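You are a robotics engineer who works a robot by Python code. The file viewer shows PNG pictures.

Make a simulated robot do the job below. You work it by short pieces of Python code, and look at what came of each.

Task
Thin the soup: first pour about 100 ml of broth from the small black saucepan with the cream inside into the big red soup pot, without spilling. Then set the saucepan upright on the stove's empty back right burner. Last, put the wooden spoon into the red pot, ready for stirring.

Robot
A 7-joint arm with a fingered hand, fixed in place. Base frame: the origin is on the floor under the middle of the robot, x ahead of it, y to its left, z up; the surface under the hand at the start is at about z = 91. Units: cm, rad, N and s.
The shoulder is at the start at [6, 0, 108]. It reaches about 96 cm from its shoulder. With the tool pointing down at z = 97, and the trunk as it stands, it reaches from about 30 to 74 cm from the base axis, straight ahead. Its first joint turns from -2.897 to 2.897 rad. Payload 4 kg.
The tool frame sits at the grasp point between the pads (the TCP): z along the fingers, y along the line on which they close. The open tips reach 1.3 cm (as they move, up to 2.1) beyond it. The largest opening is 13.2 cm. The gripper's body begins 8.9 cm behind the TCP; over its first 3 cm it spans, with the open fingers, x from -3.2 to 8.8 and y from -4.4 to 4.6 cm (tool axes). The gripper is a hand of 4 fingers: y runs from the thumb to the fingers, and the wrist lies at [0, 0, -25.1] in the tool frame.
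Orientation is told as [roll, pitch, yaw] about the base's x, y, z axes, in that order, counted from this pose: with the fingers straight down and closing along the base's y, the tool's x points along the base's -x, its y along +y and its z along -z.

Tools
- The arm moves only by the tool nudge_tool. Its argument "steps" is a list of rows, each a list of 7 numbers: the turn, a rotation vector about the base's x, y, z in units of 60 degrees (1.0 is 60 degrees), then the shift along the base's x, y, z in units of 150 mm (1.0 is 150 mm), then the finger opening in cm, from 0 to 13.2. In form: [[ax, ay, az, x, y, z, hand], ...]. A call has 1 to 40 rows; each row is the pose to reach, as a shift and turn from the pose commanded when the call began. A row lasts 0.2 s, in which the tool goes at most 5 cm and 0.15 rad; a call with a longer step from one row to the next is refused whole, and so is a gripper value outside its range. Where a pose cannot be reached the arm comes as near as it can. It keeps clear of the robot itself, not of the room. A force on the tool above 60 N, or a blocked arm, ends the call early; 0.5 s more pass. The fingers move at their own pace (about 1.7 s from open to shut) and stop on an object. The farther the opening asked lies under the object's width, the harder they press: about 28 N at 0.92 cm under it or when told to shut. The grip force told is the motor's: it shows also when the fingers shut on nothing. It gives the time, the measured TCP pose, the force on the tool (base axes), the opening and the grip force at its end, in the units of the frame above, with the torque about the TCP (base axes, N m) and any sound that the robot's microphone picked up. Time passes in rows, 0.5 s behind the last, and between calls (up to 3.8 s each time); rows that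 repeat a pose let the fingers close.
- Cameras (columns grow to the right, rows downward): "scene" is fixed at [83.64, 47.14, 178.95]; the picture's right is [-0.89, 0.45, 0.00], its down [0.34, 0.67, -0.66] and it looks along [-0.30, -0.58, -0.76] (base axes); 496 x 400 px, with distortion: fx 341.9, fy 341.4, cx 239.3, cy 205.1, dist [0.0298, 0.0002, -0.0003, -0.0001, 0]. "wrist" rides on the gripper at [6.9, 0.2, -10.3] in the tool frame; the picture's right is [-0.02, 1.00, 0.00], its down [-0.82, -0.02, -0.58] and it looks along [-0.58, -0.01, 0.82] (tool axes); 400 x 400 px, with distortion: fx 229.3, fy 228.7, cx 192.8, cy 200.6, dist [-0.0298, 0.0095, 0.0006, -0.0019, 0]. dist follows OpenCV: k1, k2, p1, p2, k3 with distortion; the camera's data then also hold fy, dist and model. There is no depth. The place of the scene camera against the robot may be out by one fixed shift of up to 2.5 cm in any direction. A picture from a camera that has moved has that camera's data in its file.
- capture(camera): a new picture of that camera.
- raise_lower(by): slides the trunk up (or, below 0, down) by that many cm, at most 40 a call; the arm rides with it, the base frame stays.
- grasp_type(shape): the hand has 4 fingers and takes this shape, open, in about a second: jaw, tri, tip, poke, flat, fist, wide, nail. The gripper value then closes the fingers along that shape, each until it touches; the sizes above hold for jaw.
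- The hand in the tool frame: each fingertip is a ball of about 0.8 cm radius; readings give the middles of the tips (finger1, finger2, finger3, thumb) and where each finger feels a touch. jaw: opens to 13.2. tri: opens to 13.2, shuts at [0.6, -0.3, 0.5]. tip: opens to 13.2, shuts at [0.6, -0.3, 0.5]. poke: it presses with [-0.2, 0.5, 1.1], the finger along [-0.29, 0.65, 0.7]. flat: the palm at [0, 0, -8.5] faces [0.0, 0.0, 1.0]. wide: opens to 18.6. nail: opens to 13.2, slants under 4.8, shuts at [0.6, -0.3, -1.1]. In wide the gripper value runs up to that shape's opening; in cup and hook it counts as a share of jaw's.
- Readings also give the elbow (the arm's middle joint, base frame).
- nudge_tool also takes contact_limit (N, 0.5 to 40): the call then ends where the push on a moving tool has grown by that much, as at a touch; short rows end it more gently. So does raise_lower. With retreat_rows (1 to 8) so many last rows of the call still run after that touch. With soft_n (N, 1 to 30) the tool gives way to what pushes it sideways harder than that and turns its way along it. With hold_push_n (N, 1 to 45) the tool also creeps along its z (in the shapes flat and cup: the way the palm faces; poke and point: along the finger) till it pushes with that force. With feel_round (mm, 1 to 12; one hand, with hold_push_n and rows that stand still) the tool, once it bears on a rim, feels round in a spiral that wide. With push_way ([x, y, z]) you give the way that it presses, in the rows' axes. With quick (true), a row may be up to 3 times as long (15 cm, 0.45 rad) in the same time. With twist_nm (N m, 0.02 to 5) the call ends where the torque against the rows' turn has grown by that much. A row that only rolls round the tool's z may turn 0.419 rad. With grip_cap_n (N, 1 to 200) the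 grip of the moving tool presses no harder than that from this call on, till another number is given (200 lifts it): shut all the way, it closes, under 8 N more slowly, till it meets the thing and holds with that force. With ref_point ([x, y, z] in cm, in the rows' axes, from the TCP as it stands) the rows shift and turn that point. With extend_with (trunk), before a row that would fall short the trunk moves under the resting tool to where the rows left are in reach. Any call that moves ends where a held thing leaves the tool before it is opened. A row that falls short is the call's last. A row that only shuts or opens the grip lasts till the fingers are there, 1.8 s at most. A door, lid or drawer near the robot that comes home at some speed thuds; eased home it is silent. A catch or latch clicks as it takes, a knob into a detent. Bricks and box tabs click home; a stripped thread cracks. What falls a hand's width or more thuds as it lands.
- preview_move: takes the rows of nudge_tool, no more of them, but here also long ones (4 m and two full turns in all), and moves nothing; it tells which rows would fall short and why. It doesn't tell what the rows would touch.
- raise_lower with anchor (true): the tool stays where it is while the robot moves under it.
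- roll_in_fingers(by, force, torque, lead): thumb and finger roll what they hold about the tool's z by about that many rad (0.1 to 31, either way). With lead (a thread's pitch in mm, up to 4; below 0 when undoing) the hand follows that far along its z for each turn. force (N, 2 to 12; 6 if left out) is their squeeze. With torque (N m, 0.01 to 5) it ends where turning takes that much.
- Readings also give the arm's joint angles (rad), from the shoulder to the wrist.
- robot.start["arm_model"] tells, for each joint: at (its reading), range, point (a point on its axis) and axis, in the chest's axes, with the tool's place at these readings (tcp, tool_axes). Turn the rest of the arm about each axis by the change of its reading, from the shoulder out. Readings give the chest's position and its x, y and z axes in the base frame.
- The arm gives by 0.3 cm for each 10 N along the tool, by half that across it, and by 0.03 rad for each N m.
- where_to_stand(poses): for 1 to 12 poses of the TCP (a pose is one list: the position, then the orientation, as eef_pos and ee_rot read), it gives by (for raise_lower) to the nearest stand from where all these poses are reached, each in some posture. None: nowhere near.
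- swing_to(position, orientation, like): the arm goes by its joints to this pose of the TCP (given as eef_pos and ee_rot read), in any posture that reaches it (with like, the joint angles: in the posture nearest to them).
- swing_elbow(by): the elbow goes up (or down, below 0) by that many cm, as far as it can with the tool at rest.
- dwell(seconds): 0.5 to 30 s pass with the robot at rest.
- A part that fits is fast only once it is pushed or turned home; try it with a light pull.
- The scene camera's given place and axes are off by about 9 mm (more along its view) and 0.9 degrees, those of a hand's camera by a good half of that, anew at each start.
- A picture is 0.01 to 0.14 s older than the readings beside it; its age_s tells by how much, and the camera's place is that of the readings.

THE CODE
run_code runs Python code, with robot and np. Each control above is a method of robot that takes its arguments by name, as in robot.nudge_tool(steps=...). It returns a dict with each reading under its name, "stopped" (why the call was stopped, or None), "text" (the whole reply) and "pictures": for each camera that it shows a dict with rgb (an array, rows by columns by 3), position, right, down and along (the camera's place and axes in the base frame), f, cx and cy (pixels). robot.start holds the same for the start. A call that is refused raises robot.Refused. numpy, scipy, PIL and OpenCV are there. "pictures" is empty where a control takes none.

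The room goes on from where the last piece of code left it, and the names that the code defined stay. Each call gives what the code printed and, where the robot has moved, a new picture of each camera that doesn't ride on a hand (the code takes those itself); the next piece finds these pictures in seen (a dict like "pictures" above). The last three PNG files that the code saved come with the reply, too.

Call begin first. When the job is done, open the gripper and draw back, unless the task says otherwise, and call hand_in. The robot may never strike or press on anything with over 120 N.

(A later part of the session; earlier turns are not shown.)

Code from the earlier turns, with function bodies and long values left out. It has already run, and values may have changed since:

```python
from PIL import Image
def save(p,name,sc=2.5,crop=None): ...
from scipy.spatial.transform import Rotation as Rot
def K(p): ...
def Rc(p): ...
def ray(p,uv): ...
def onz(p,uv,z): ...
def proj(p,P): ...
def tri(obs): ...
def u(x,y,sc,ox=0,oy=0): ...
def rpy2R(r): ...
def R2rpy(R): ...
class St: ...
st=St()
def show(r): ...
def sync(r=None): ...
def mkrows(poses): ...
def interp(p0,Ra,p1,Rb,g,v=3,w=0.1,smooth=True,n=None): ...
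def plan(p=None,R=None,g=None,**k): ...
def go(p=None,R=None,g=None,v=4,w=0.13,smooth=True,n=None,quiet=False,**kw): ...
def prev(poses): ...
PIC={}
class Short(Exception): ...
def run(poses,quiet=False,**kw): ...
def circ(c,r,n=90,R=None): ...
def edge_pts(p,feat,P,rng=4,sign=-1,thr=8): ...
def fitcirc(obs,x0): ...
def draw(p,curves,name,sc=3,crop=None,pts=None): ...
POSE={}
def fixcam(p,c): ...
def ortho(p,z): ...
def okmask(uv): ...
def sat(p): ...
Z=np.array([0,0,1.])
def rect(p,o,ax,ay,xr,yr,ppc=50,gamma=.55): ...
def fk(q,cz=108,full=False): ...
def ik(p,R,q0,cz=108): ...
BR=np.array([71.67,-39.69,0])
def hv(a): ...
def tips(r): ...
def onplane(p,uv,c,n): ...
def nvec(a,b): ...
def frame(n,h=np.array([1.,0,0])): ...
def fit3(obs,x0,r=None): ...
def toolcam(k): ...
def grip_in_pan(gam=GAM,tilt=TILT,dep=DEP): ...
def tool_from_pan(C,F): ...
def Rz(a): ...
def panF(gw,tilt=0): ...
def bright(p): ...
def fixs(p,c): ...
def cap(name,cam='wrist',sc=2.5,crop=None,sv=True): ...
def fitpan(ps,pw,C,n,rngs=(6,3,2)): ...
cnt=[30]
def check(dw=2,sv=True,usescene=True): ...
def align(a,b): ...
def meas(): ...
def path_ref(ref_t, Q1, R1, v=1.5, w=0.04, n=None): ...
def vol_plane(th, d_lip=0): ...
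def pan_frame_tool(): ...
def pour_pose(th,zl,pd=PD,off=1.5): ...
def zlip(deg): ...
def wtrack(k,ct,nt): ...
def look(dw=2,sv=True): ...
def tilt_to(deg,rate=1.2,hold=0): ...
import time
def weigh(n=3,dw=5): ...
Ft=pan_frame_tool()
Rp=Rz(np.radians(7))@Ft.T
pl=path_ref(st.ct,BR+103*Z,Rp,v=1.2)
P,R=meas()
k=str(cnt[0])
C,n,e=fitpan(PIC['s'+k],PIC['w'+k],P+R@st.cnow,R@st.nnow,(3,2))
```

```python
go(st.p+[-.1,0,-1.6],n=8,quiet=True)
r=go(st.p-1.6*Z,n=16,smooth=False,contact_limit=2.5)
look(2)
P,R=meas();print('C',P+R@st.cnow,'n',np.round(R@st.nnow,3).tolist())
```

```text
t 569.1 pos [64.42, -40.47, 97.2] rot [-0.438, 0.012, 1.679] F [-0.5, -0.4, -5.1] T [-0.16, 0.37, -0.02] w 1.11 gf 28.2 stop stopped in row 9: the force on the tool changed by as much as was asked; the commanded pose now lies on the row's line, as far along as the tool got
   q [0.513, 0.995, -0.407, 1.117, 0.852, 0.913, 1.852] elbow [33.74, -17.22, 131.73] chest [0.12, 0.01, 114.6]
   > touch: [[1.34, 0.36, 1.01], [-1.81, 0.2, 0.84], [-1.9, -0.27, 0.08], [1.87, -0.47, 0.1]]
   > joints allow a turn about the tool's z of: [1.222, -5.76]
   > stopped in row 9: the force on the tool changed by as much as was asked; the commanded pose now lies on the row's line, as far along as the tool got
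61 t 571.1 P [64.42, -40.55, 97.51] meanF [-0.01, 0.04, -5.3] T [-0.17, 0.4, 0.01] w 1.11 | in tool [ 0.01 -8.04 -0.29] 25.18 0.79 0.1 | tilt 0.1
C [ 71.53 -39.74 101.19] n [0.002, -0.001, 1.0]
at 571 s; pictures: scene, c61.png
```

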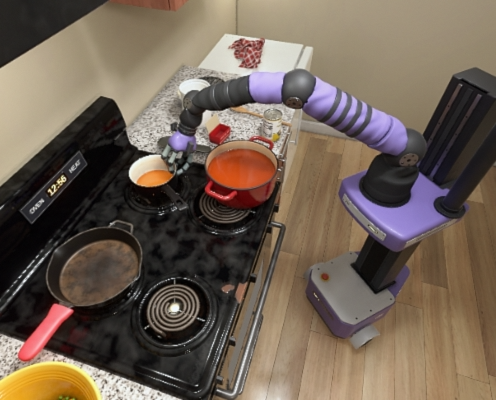

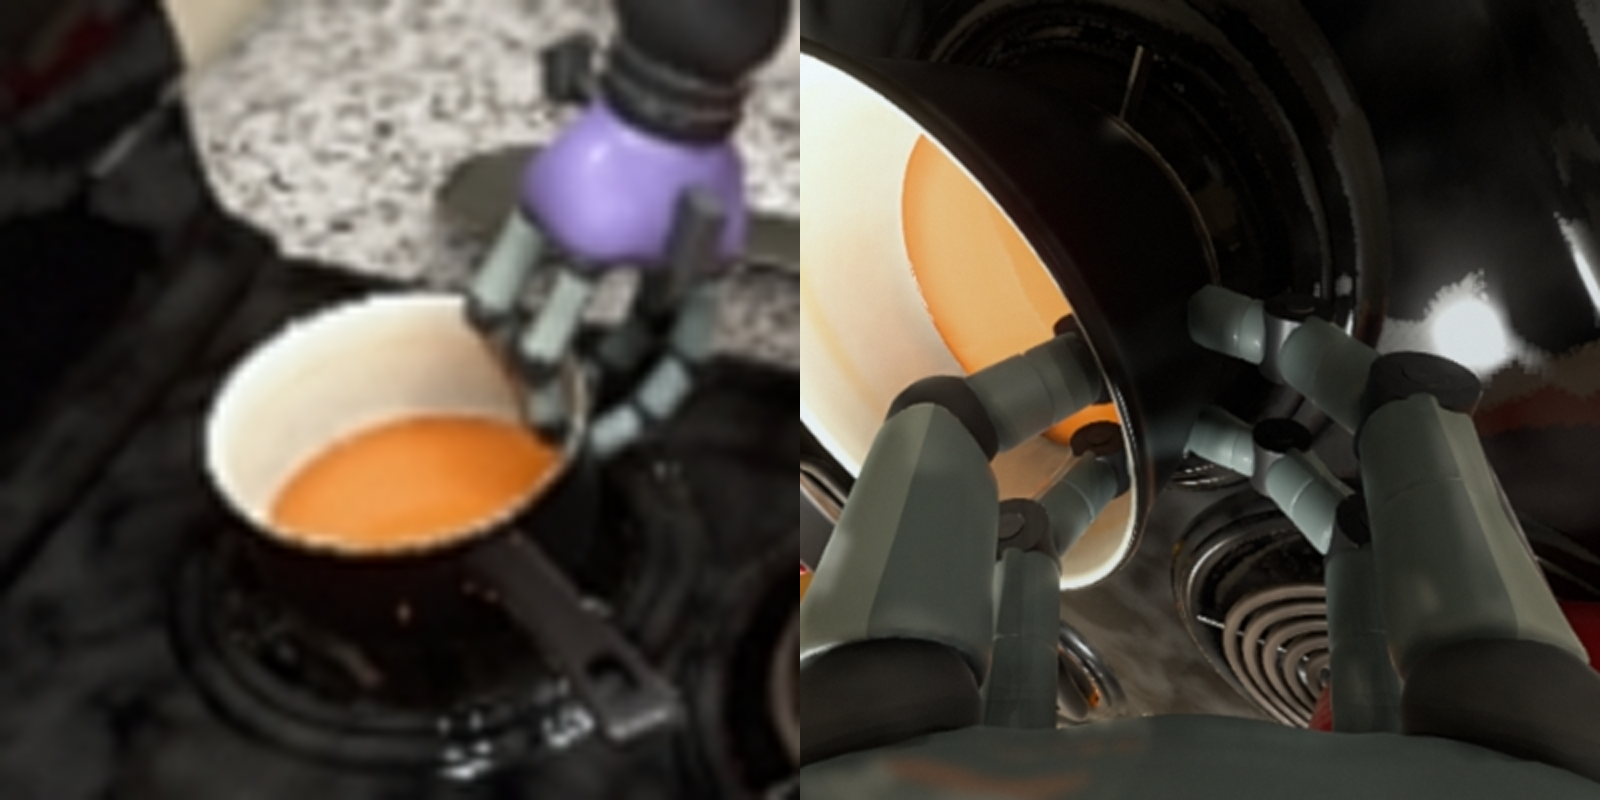

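```python
sync()
for i in range(8):
    r=run([(st.p-.075*Z,st.R,0)]+[(st.p-.15*Z,st.R,0)]*5,quiet=True)
    r=robot.dwell(seconds=1);st.last=r;print(r['eef_pos'],r['mean force'],r['ft_torque'])
    if r['mean force'][2]>-2: break
look(1)
```

```text
[64.48, -40.46, 97.23] [-0.13, -0.24, -5.29] [-0.18, 0.39, -0.02]
[64.5, -40.55, 97.13] [-0.21, -0.66, -3.41] [-0.16, 0.33, -0.01]
[64.48, -40.56, 97.1] [-0.5, 0.19, 1.01] [-0.15, 0.31, 0.0]
62 t 578.9 P [64.48, -40.56, 97.1] meanF [-0.63, -0.04, 0.79] T [-0.17, 0.31, -0.02] w 1.11 | in tool [ 0.02 -8.05 -0.44] 24.28 0.76 0.1 | tilt 0.8
at 579 s; pictures: scene, c62.png
```

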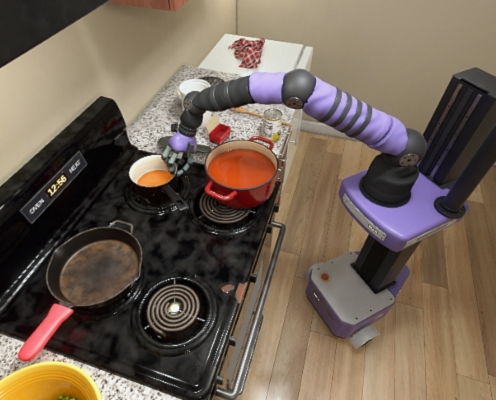

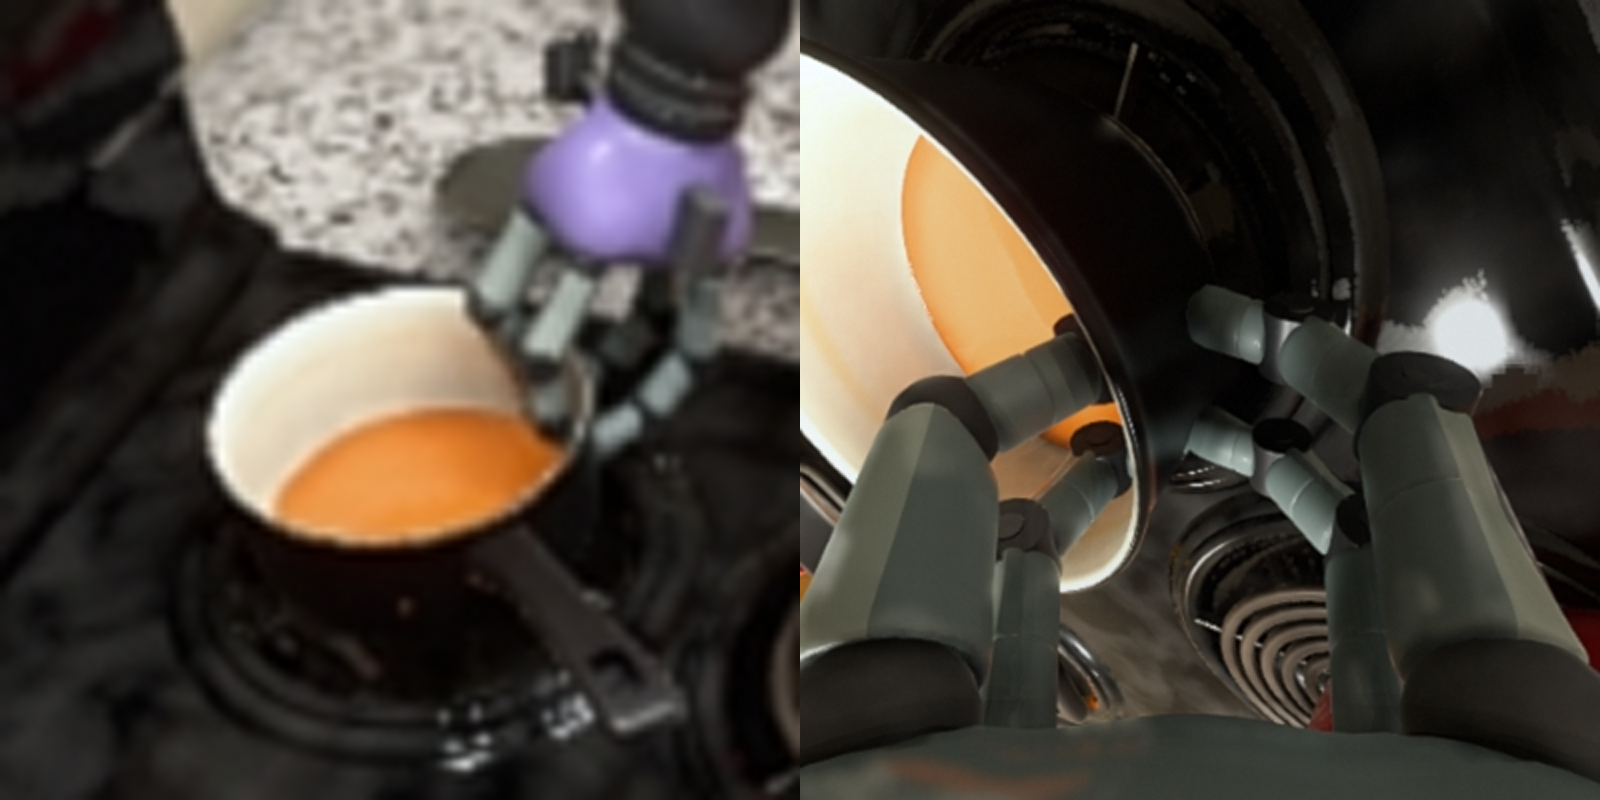

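```python
r=run([(st.p,st.R,g) for g in (.4,.4,.8,.8,1.2,1.2,1.6,1.6,2.2,3.0,3.8,4.5,4.5,4.5)])
cap('w63',sv=False)
up=np.cos(.1)*Z-np.sin(.1)*hv(np.radians(7))
r=go(st.p+8*up,v=1,smooth=False,contact_limit=2.5)
if not r['stopped']: go(st.p+9*Z,quiet=True)
p=cap('w64',sv=False);ps=cap('s64','scene',sv=False)
C,n,e=fitpan(ps,p,BR+100.7*Z,Z,(4,2));print(C,np.round(n,3).tolist(),e)
draw(p,[circ(BR+100.7*Z,7.72)],'a.png',2.2);draw(ps,[circ(BR+100.7*Z,7.72,40)],'b.png',7,(110,110,290,240))
```

```text
t 584.4 pos [64.35, -40.53, 97.8] rot [-0.442, 0.01, 1.68] F [-0.2, 0.9, -0.8] T [0.0, 0.0, -0.04] w 4.53 gf 0.0 stop None
   q [0.517, 0.991, -0.407, 1.112, 0.852, 0.918, 1.854] elbow [33.85, -17.56, 132.13] chest [0.07, 0.04, 114.61]
   > mean force: [-0.09, -0.11, -0.8]
   > joints allow a turn about the tool's z of: [1.222, -5.76]
t 588.7 pos [63.77, -40.65, 105.09] rot [-0.442, 0.01, 1.68] F [-0.7, 0.3, 0.1] T [0.02, 0.03, -0.02] w 4.53 gf 0.1 stop None
   q [0.51, 0.901, -0.445, 1.072, 0.798, 1.038, 1.927] elbow [32.21, -16.64, 135.09] chest [0.09, 0.03, 114.61]
   > joints allow a turn about the tool's z of: [1.222, -5.76]
[ 71.62 -39.58 100.73] [-0.009, 0.005, 1.0] 0.2027983934633177
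at 590 s; pictures: scene, a.png, b.png
```

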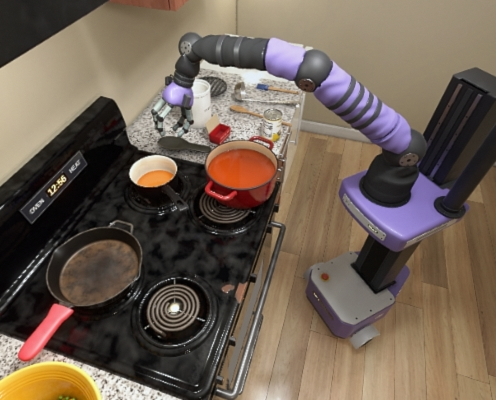

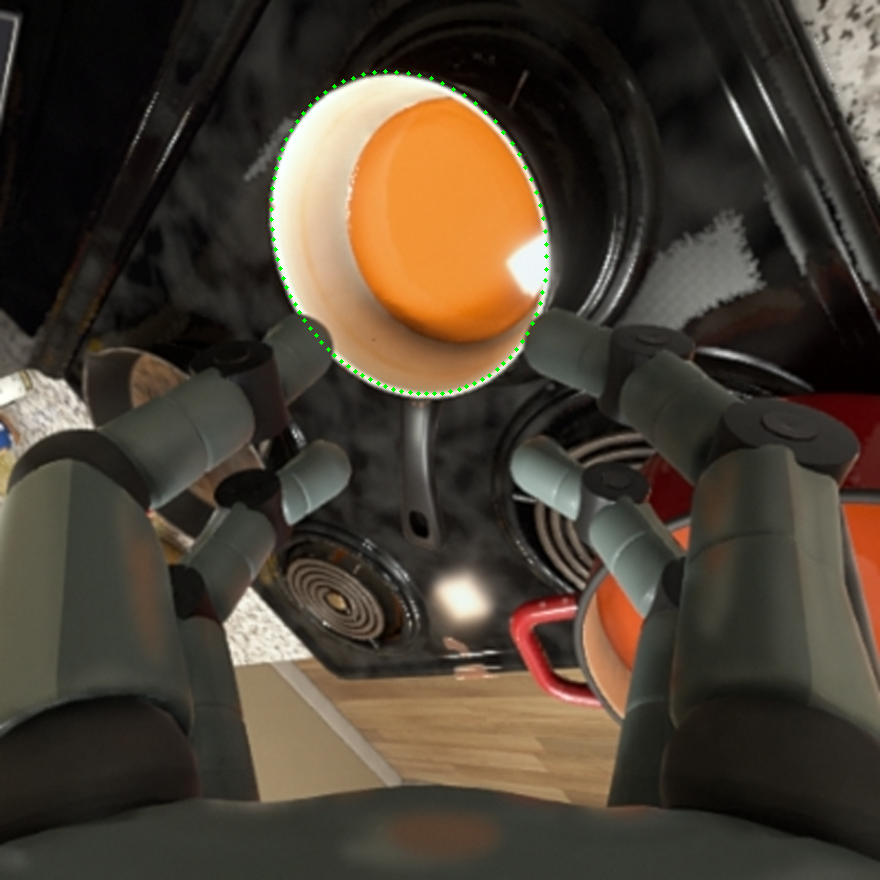

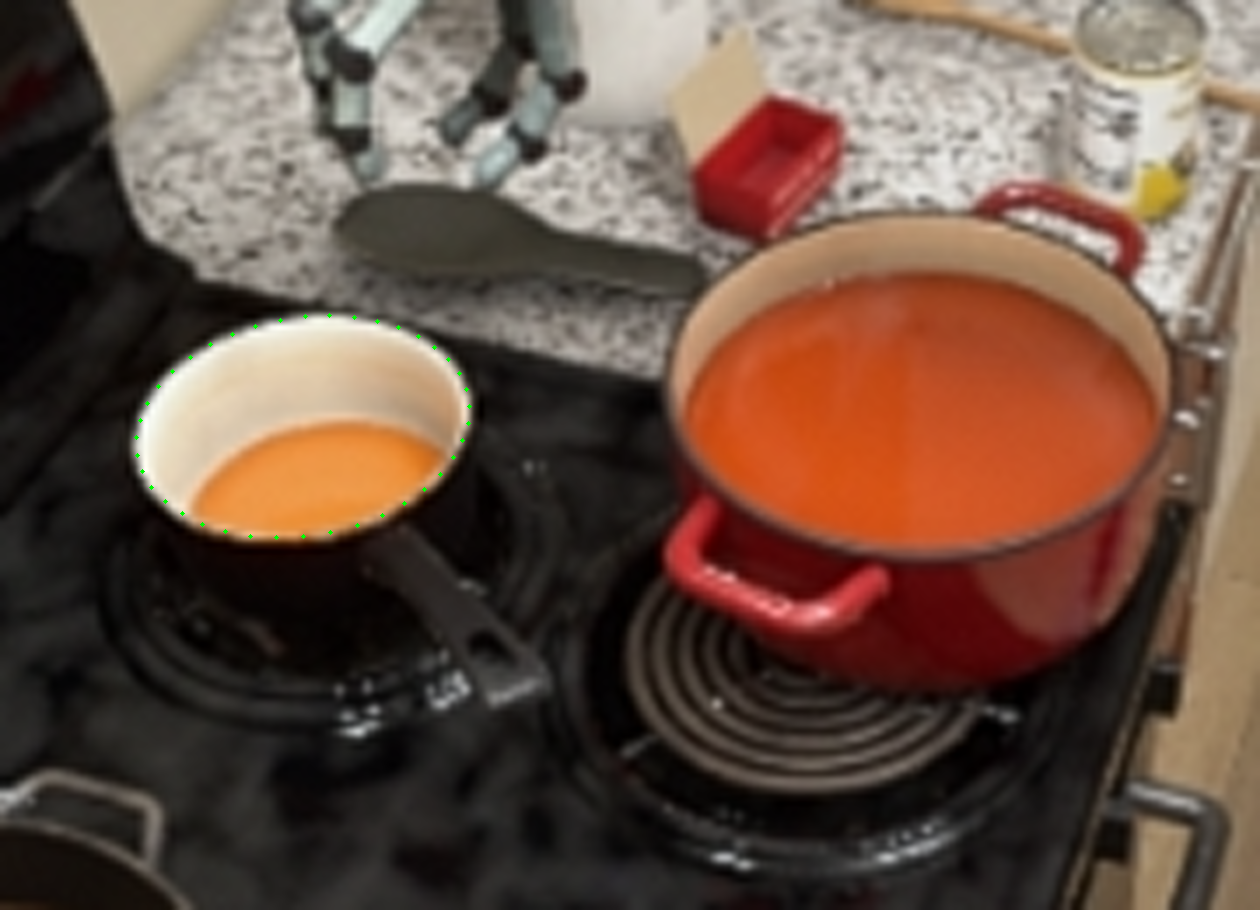

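```python
E=np.array([8.91,-50.37,91.8]);Tp=np.array([26.0,-74.83,91.8]);sd=(Tp-E)/np.linalg.norm(Tp-E);sn=np.cross(Z,sd);syaw=np.arctan2(sd[1],sd[0]);print(syaw,np.linalg.norm(Tp-E))
go([52,-36,120],rpy2R([0,0,2.6]),quiet=True)
go([34,-40,120],rpy2R([0,0,4.0]),quiet=True)
G=E+3.2*sd
go([G[0],G[1],116],rpy2R([0,0,syaw]),g=2.6,quiet=True)
go([G[0],G[1],105]);r=robot.dwell(seconds=.5);st.last=r
cap('w65')
e0=np.array([E[0],E[1],0])
Image.fromarray(np.vstack([rect(PIC[k],e0+91.7*Z,sd,sn,(-3,32),(-4,4),ppc=36,gamma=1) for k in('w8','w11','w65','w7')])).save('b.png')
```

```text
-0.9609489279210668 29.838895757048384
t 601.5 pos [10.88, -53.01, 104.86] rot [-0.001, -0.001, -0.958] F [-0.9, 0.5, 0.6] T [0.02, 0.0, 0.03] w 2.52 gf 0.1 stop None
   q [1.368, 0.569, -0.162, 1.55, 0.101, 1.028, -2.169] elbow [10.15, -22.5, 143.96] chest [0.07, 0.03, 114.61]
   > joints allow a turn about the tool's z of: [5.934, -1.571]
at 602 s; pictures: scene, w65.png, b.png
```

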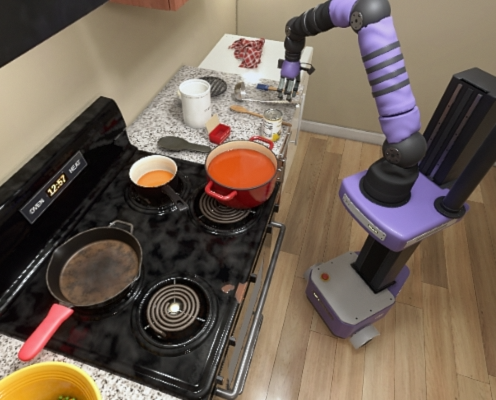

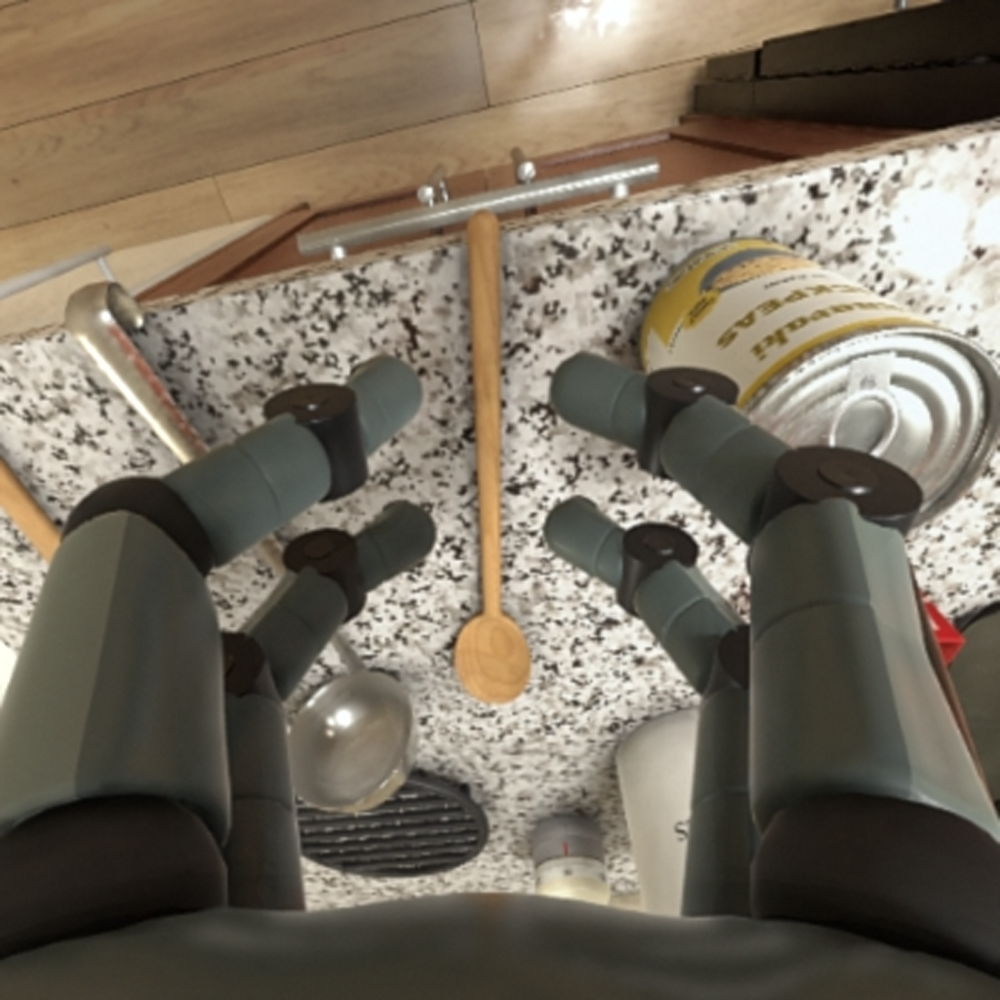

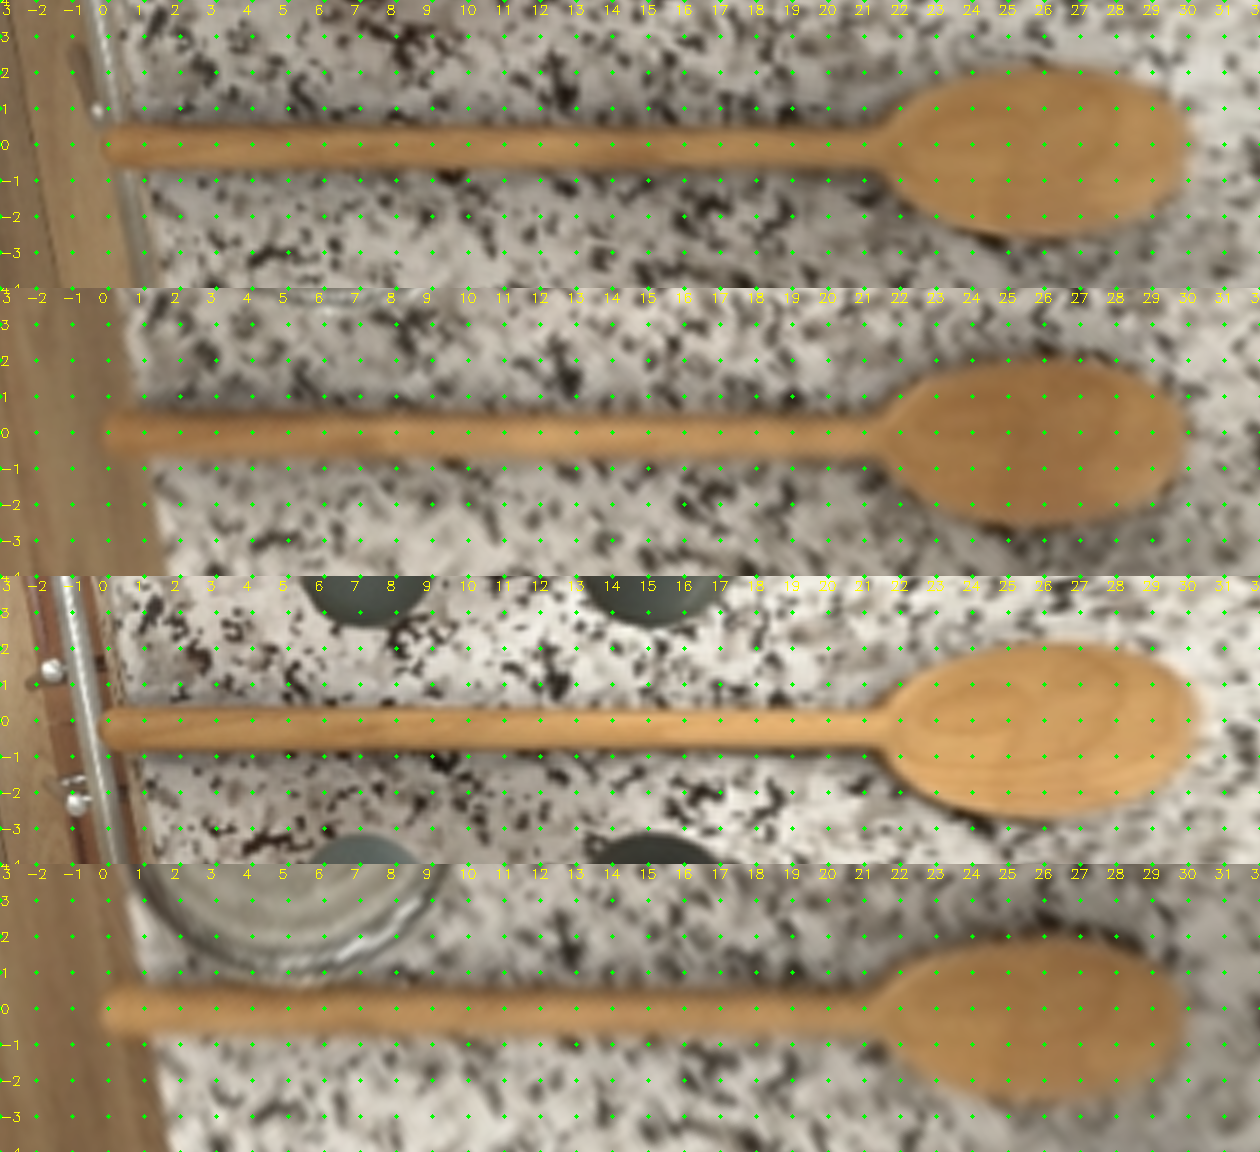

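```python
canm={'w8':[(446,312),(524,236),(604,315),(526,391)],'w11':[(398,450),(465,383),(532,452),(466,518)],'w10':[(219,450),(352,455),(287,507),(283,395)],'w65':[(900,327),(990,370),(960,500),(800,362)]}
x,e=fitcirc([(PIC[k],np.array([u(*q,2.5) for q in v])) for k,v in canm.items()],[20,-48.3,101.7,3.7]);print('can',x,e,(x[:3]-e0)@sd,(x[:3]-e0)@sn)
G=e0+3.2*sd-.25*sn
go(G+104*Z,g=2.3,quiet=True)
r=go(G+94.0*Z,v=1,smooth=False,contact_limit=2.5)
cap('w66')
if not r['stopped']:
    r=go(G+91.8*Z,v=.15,smooth=False,contact_limit=2.5)
    r=robot.dwell(seconds=1);st.last=r;show(r);T=tips(r);print(T[:,2],(T-e0)@sd,(T-e0)@sn)
    cap('w67')
```

```text
can [ 20.12 -48.37 102.     3.6 ] 0.023674604431833668 4.78025565942069 10.334826774475653
t 607.2 pos [10.59, -53.13, 93.94] rot [-0.001, -0.001, -0.958] F [0.3, 0.9, 0.3] T [-0.03, 0.03, -0.04] w 2.44 gf 0.0 stop None
   q [1.393, 0.728, -0.133, 1.639, 0.124, 0.78, -2.192] elbow [10.49, -26.82, 139.69] chest [0.07, 0.04, 114.61]
   > joints allow a turn about the tool's z of: [5.934, -1.571]
t 610.2 pos [10.57, -53.12, 92.64] rot [-0.001, -0.001, -0.958] F [-0.4, 0.5, -0.4] T [-0.02, -0.04, 0.02] w 2.44 gf 0.1 stop stopped in row 12: the force on the tool changed by as much as was asked; the commanded pose now lies on the row's line, as far along as the tool got
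   q [1.396, 0.752, -0.127, 1.641, 0.126, 0.754, -2.192] elbow [10.52, -27.67, 139.31] chest [0.07, 0.03, 114.61]
   > joints allow a turn about the tool's z of: [5.934, -1.571]
   > stopped in row 12: the force on the tool changed by as much as was asked; the commanded pose now lies on the row's line, as far along as the tool got
t 611.2 pos [10.66, -52.96, 92.64] rot [-0.001, -0.001, -0.958] F [0.0, -0.2, -0.7] T [0.0, -0.06, -0.03] w 2.44 gf 0.0 stop None
   q [1.396, 0.749, -0.127, 1.644, 0.126, 0.754, -2.194] elbow [10.59, -27.38, 139.2] chest [0.07, 0.03, 114.61]
   > mean force: [-0.4, -0.08, 0.07]
[92.13 92.17 92.19 92.13] [1.29 4.94 4.97 1.34] [ 1.95  1.9  -1.95 -1.9 ]
at 611 s; pictures: scene, w66.png, w67.png
```

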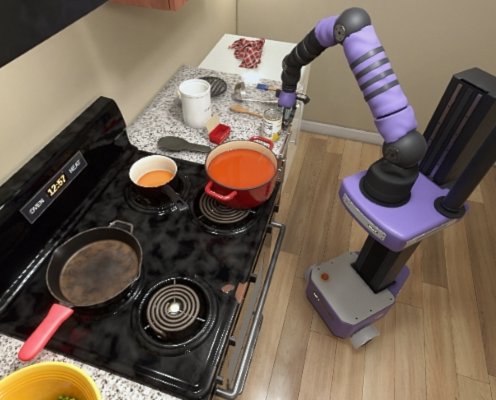

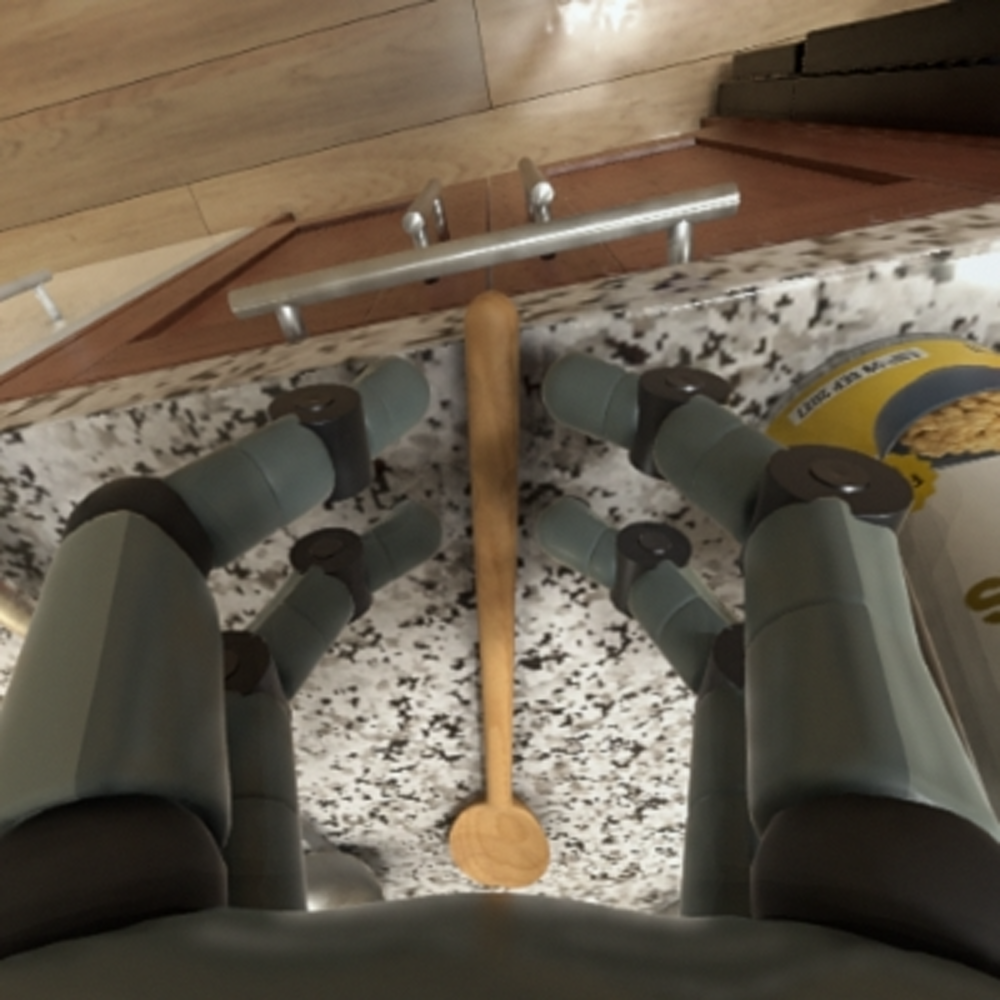

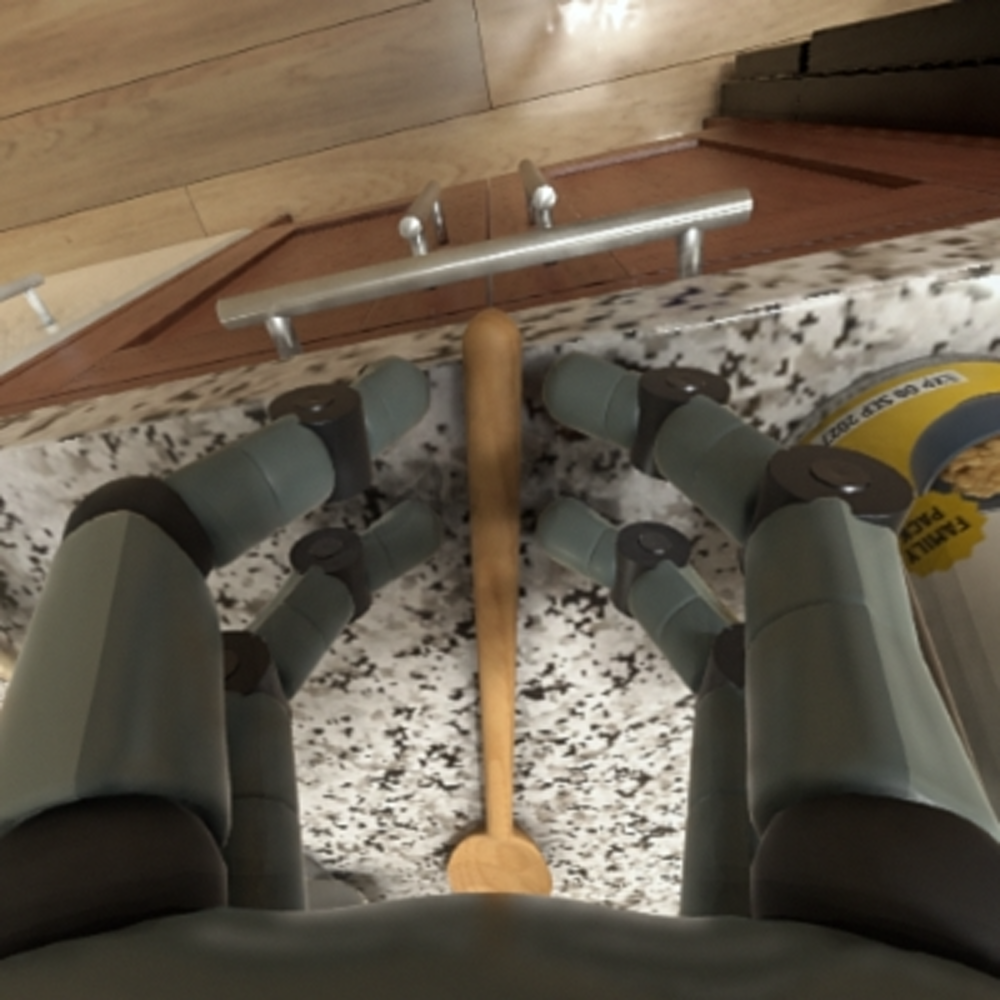

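```python
for i in range(6):
    r=run([(st.p-.1*Z,st.R,st.g)]*5,quiet=True)
    r=robot.dwell(seconds=1);st.last=r;print(r['eef_pos'],r['mean force'],r['ft_torque'],r.get('touch'))
    if r['mean force'][2]>.8: break
r=run([(st.p,st.R,g) for g in (1.8,1.4,1.0,.5,0,0,0,0)],grip_cap_n=12);print(r['fingertips'])
cap('w68')
```

```text
[10.59, -53.0, 92.55] [0.11, 0.17, -0.19] [0.03, 0.0, 0.0] None
[10.5, -53.1, 92.53] [-0.14, -0.18, 0.2] [0.02, -0.04, 0.0] None
[10.57, -53.1, 92.41] [-0.08, 0.41, 1.03] [0.03, -0.02, 0.0] [[1.87, 1.88, 1.36], None, None, None]
t 619.7 pos [10.56, -53.11, 92.42] rot [-0.003, -0.002, -0.959] F [0.2, -1.0, 1.3] T [-0.03, -0.04, -0.03] w 1.15 gf 12.2 stop None
   q [1.396, 0.754, -0.126, 1.642, 0.126, 0.75, -2.192] elbow [10.29, -27.67, 139.36] chest [0.06, 0.04, 114.61]
   > mean force: [0.11, 0.04, 1.56]
   > touch: [[1.76, 0.46, 0.46], [-1.87, 0.5, 0.54], [-1.75, -0.56, 0.59], [1.89, -0.71, 0.67]]
   > joints allow a turn about the tool's z of: [5.934, -1.571]
[[1.8, 0.93, 0.34], [-1.84, 1.01, 0.34], [-1.74, -1.1, 0.42], [1.79, -1.26, 0.38]]
at 620 s; pictures: scene, w68.png
```

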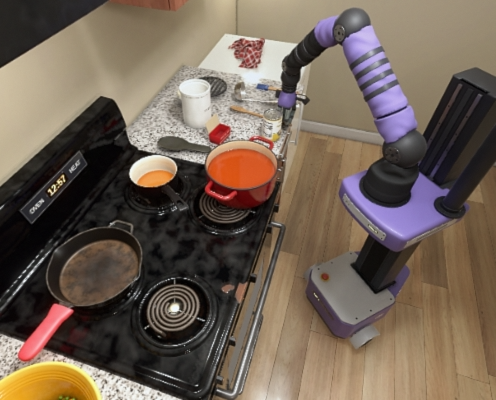

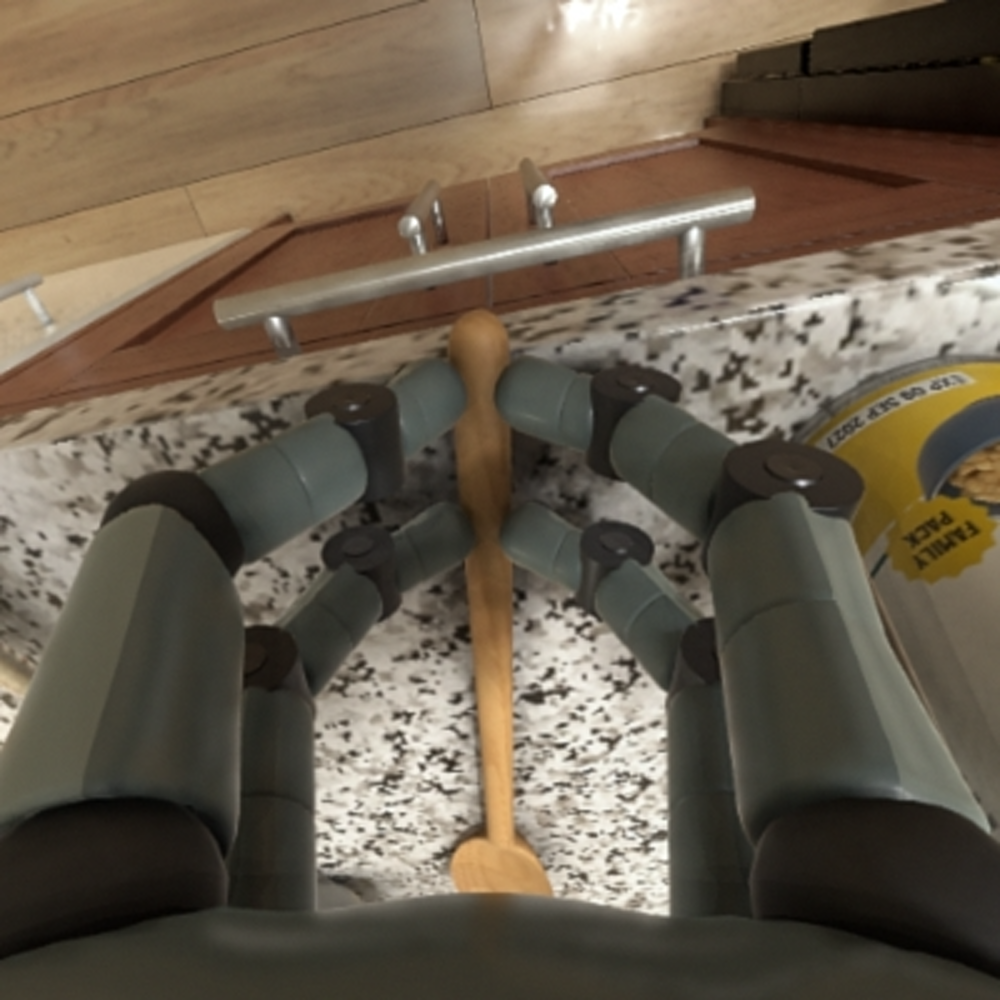

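```python
go(st.p+.17*Z,n=2,quiet=True)
r=go(st.p-6.2*sd,v=.8)
cap('w69',sv=False)
r=run([(st.p,st.R,g) for g in (.6,1.0,1.4,1.9,2.4,2.4,2.4)])
r=robot.dwell(seconds=1);st.last=r;T=tips(r);print(r['eef_pos'],T[:,2])
cap('w70')
```

```text
t 622.9 pos [6.92, -48.13, 92.63] rot [-0.002, -0.004, -0.956] F [0.0, -0.8, 1.0] T [-0.03, -0.03, 0.02] w 1.24 gf 12.1 stop None
   q [1.461, 0.649, -0.119, 1.855, 0.119, 0.641, -2.262] elbow [8.49, -25.02, 141.84] chest [0.06, 0.03, 114.61]
   > touch: [[1.76, 0.38, 0.56], [-1.86, 0.48, 0.48], [-1.86, -0.56, 0.63], [1.88, -0.54, 0.63]]
   > joints allow a turn about the tool's z of: [6.109, -1.745]
t 625.1 pos [6.94, -48.11, 92.62] rot [-0.002, -0.002, -0.956] F [-0.4, -0.5, 0.2] T [0.0, 0.03, 0.0] w 2.33 gf 0.0 stop None
   q [1.459, 0.649, -0.119, 1.854, 0.119, 0.641, -2.262] elbow [8.49, -25.02, 141.84] chest [0.07, 0.03, 114.61]
   > mean force: [-0.03, 0.0, 0.03]
   > joints allow a turn about the tool's z of: [6.109, -1.745]
[6.94, -48.11, 92.62] [92.11 92.14 92.18 92.13]
at 626 s; pictures: scene, w70.png
```

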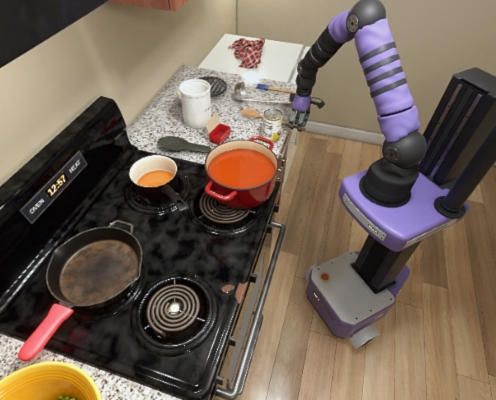

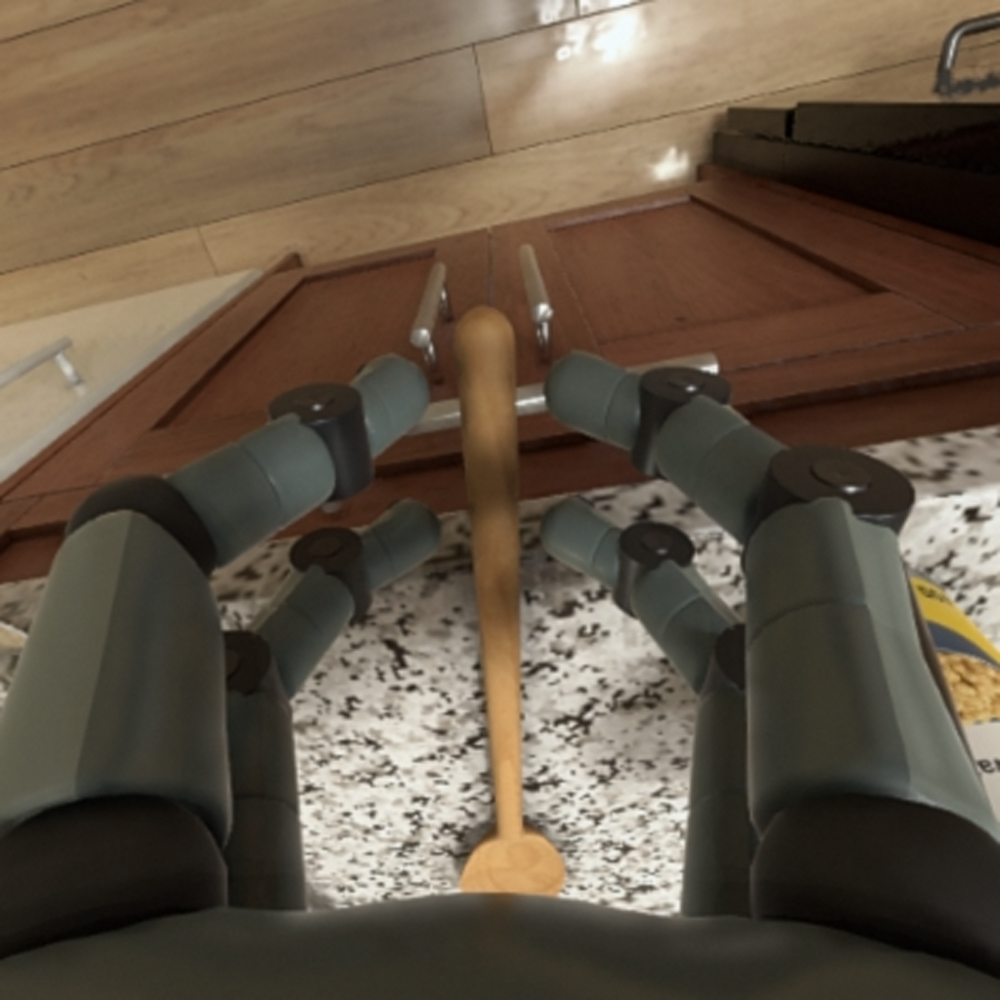

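```python
r=go(st.p-.72*Z,Rz(.025)@st.R,n=6,smooth=False,contact_limit=3)
r=run([(st.p,st.R,g) for g in (1.8,1.4,1.0,.5,0,0,0,0)],grip_cap_n=18);print(r['fingertips'])
cap('w71')
```

```text
t 627.8 pos [7.06, -48.04, 91.71] rot [0.0, -0.003, -0.93] F [-0.2, 0.2, 0.0] T [0.0, -0.02, -0.01] w 2.34 gf 0.1 stop None
   q [1.466, 0.663, -0.108, 1.857, 0.113, 0.625, -2.283] elbow [8.31, -25.93, 141.59] chest [0.07, 0.03, 114.61]
   > joints allow a turn about the tool's z of: [6.109, -1.745]
t 630.2 pos [7.05, -48.03, 91.7] rot [0.0, -0.003, -0.93] F [0.4, -0.3, -1.0] T [0.0, -0.02, 0.01] w 0.02 gf 3.7 stop stopped in row 7: the held thing left the tool; the commanded pose is now the measured one
   q [1.466, 0.663, -0.108, 1.857, 0.113, 0.625, -2.283] elbow [8.31, -25.93, 141.59] chest [0.07, 0.03, 114.61]
   > mean force: [-0.18, -0.28, 0.14]
   > touch: [-, [-1.81, 0.32, 0.01], -, -]
   > joints allow a turn about the tool's z of: [6.109, -1.745]
   > stopped in row 7: the held thing left the tool; the commanded pose is now the measured one
Traceback (most recent call last):
  File "code48", line 3, in <module>
    r=run([(st.p,st.R,g) for g in (1.8,1.4,1.0,.5,0,0,0,0)],grip_cap_n=18);print(r['fingertips'])
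  File "code5", line 13, in run
    raise Short(r['stopped'])
Short: stopped in row 7: the held thing left the tool; the commanded pose is now the measured one
at 630 s; pictures: scene
```

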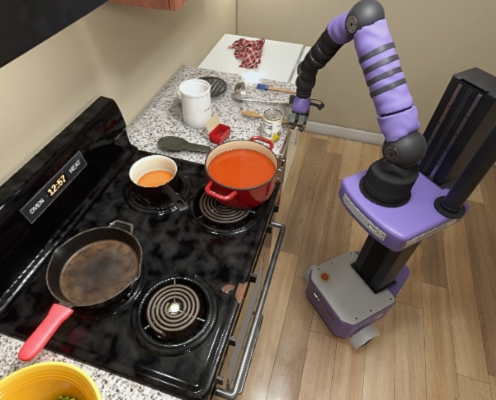

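```python
r=robot.dwell(seconds=1);st.last=r;show(r);print(r['fingertips'])
cap('w71');cap('s71','scene',8,(220,80,340,160))
```

```text
t 631.2 pos [7.05, -48.03, 91.7] rot [0.0, -0.003, -0.93] F [0.0, -0.4, 0.1] T [0.0, 0.01, -0.02] w 0.02 gf 18.3 stop None
   q [1.466, 0.663, -0.108, 1.857, 0.113, 0.625, -2.283] elbow [8.31, -25.93, 141.59] chest [0.07, 0.03, 114.61]
   > mean force: [0.1, 0.2, -0.04]
[[1.8, 0.35, 0.37], [-1.84, 0.4, 0.37], [-1.78, -0.2, 0.25], [1.8, -0.62, 0.39]]
at 631 s; pictures: scene, w71.png, s71.png
```

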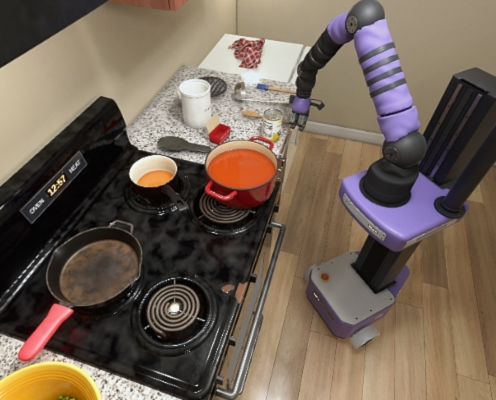

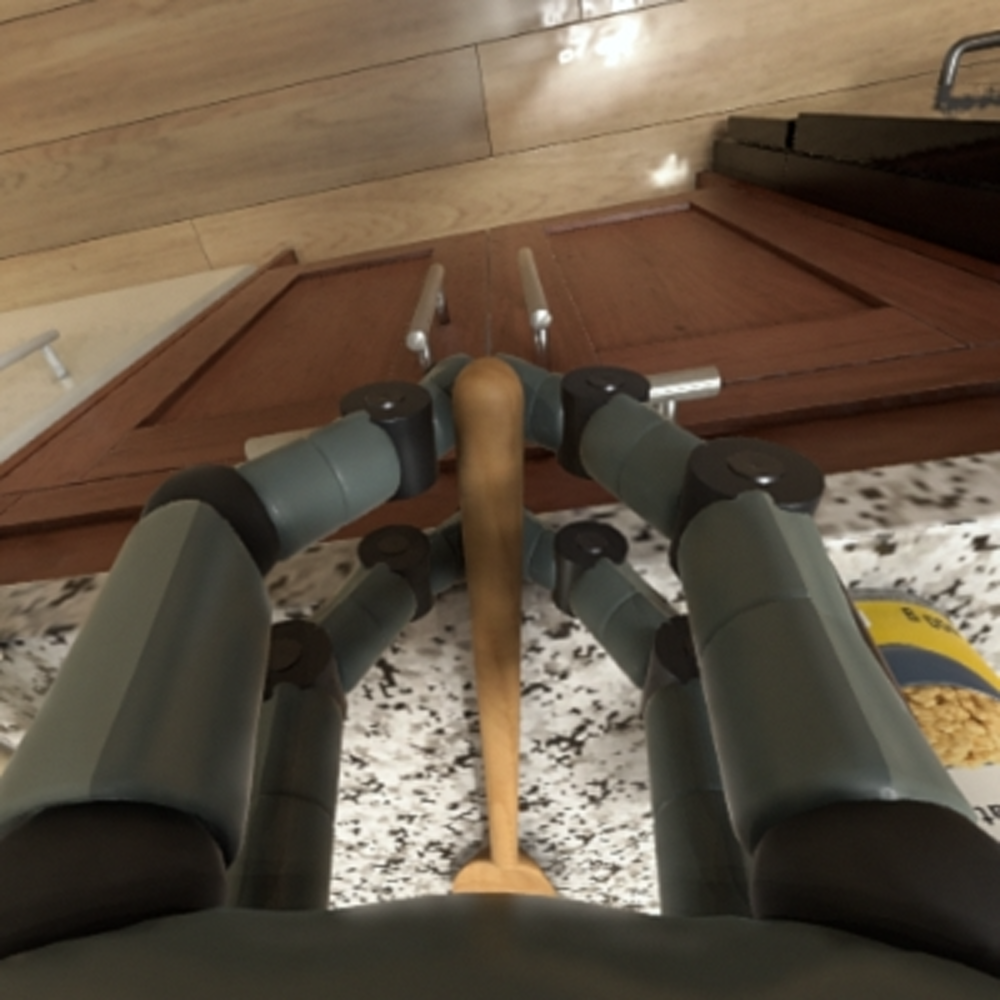

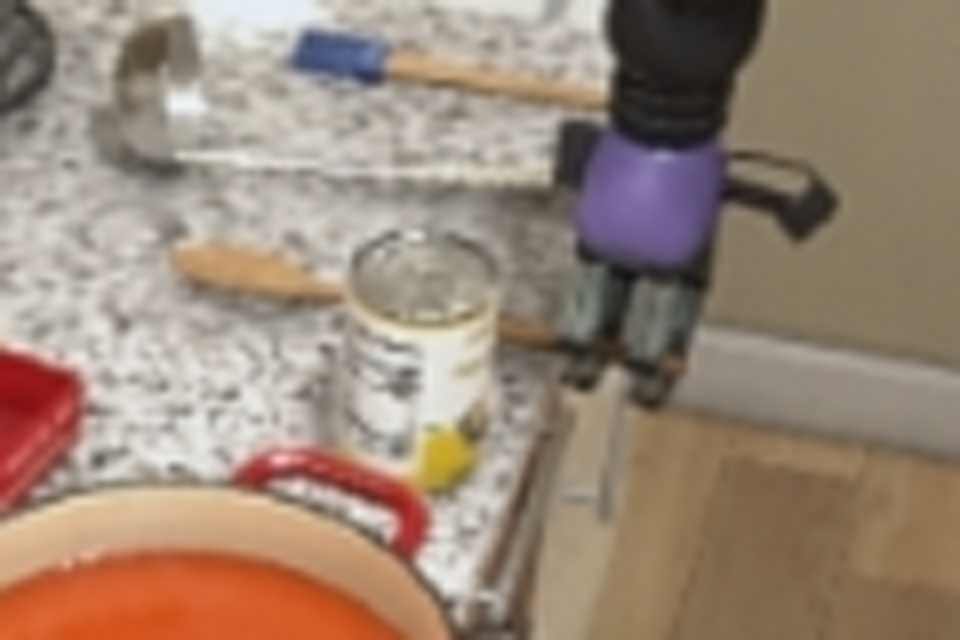

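```python
r=run([(st.p,st.R,g) for g in (.4,.4,.8,.8,1.2,1.2,1.6,1.6,2.0,2.4,2.4,2.4)],quiet=True)
zs=[]
for i in range(3):
    r=robot.dwell(seconds=.5);st.last=r;zs.append(r['eef_pos'][2])
print(zs);sync()
r=go([st.p[0],st.p[1],92.12],n=4);r=robot.dwell(seconds=.5);st.last=r;print(r['eef_pos'])
cap('w72')
# handle's place against the tips, from its two edges
def hedges(k,rows):
    a=PIC[k]['rgb'].astype(float);f_=(a[...,0]-a[...,2])/(a.sum(2)+20);out=[]
    for v in rows:
        g=a[v].mean(1);l=f_[v];m=(l>.13)&(a[v,:,1]>.6*a[v,:,0]);c=196
        i=c
        while m[i-1]: i-=1
        j=c
        while m[j+1]: j+=1
        out.append((v,i,j))
    return out
for k in('w67','w68','w69','w70','w71','w72'): print(k,POSE[k][0],hedges(k,(140,180,240,280,320)))
```

```text
[92.47, 92.46, 92.47]
t 639.0 pos [7.04, -48.13, 91.69] rot [0.0, -0.003, -0.93] F [-0.1, 0.7, 0.1] T [0.0, 0.01, 0.01] w 2.27 gf 0.0 stop None
   q [1.466, 0.667, -0.108, 1.855, 0.113, 0.623, -2.281] elbow [8.21, -25.66, 141.42] chest [0.07, 0.03, 114.61]
   > joints allow a turn about the tool's z of: [6.109, -1.745]
[7.03, -48.11, 91.68]
w67 [ 10.66 -52.96  92.64] [(140, 175, 208), (180, 186, 209), (240, 188, 206), (280, 191, 205), (320, 193, 204)]
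w68 [ 10.56 -53.11  92.42] [(140, 172, 203), (180, 181, 205), (240, 186, 204), (280, 190, 204), (320, 193, 204)]
w69 [  6.92 -48.13  92.63] [(140, 174, 210), (180, 170, 204), (240, 187, 204), (280, 191, 205), (320, 194, 206)]
w70 [  6.94 -48.11  92.62] [(140, 174, 209), (180, 172, 206), (240, 190, 207), (280, 194, 207), (320, 196, 208)]
w71 [  7.05 -48.03  91.7 ] [(140, 172, 208), (180, 180, 209), (240, 187, 208), (280, 190, 207), (320, 194, 207)]
w72 [  7.03 -48.11  91.68] [(140, 172, 206), (180, 179, 206), (240, 187, 206), (280, 191, 206), (320, 194, 207)]
at 639 s; pictures: scene, w72.png
```

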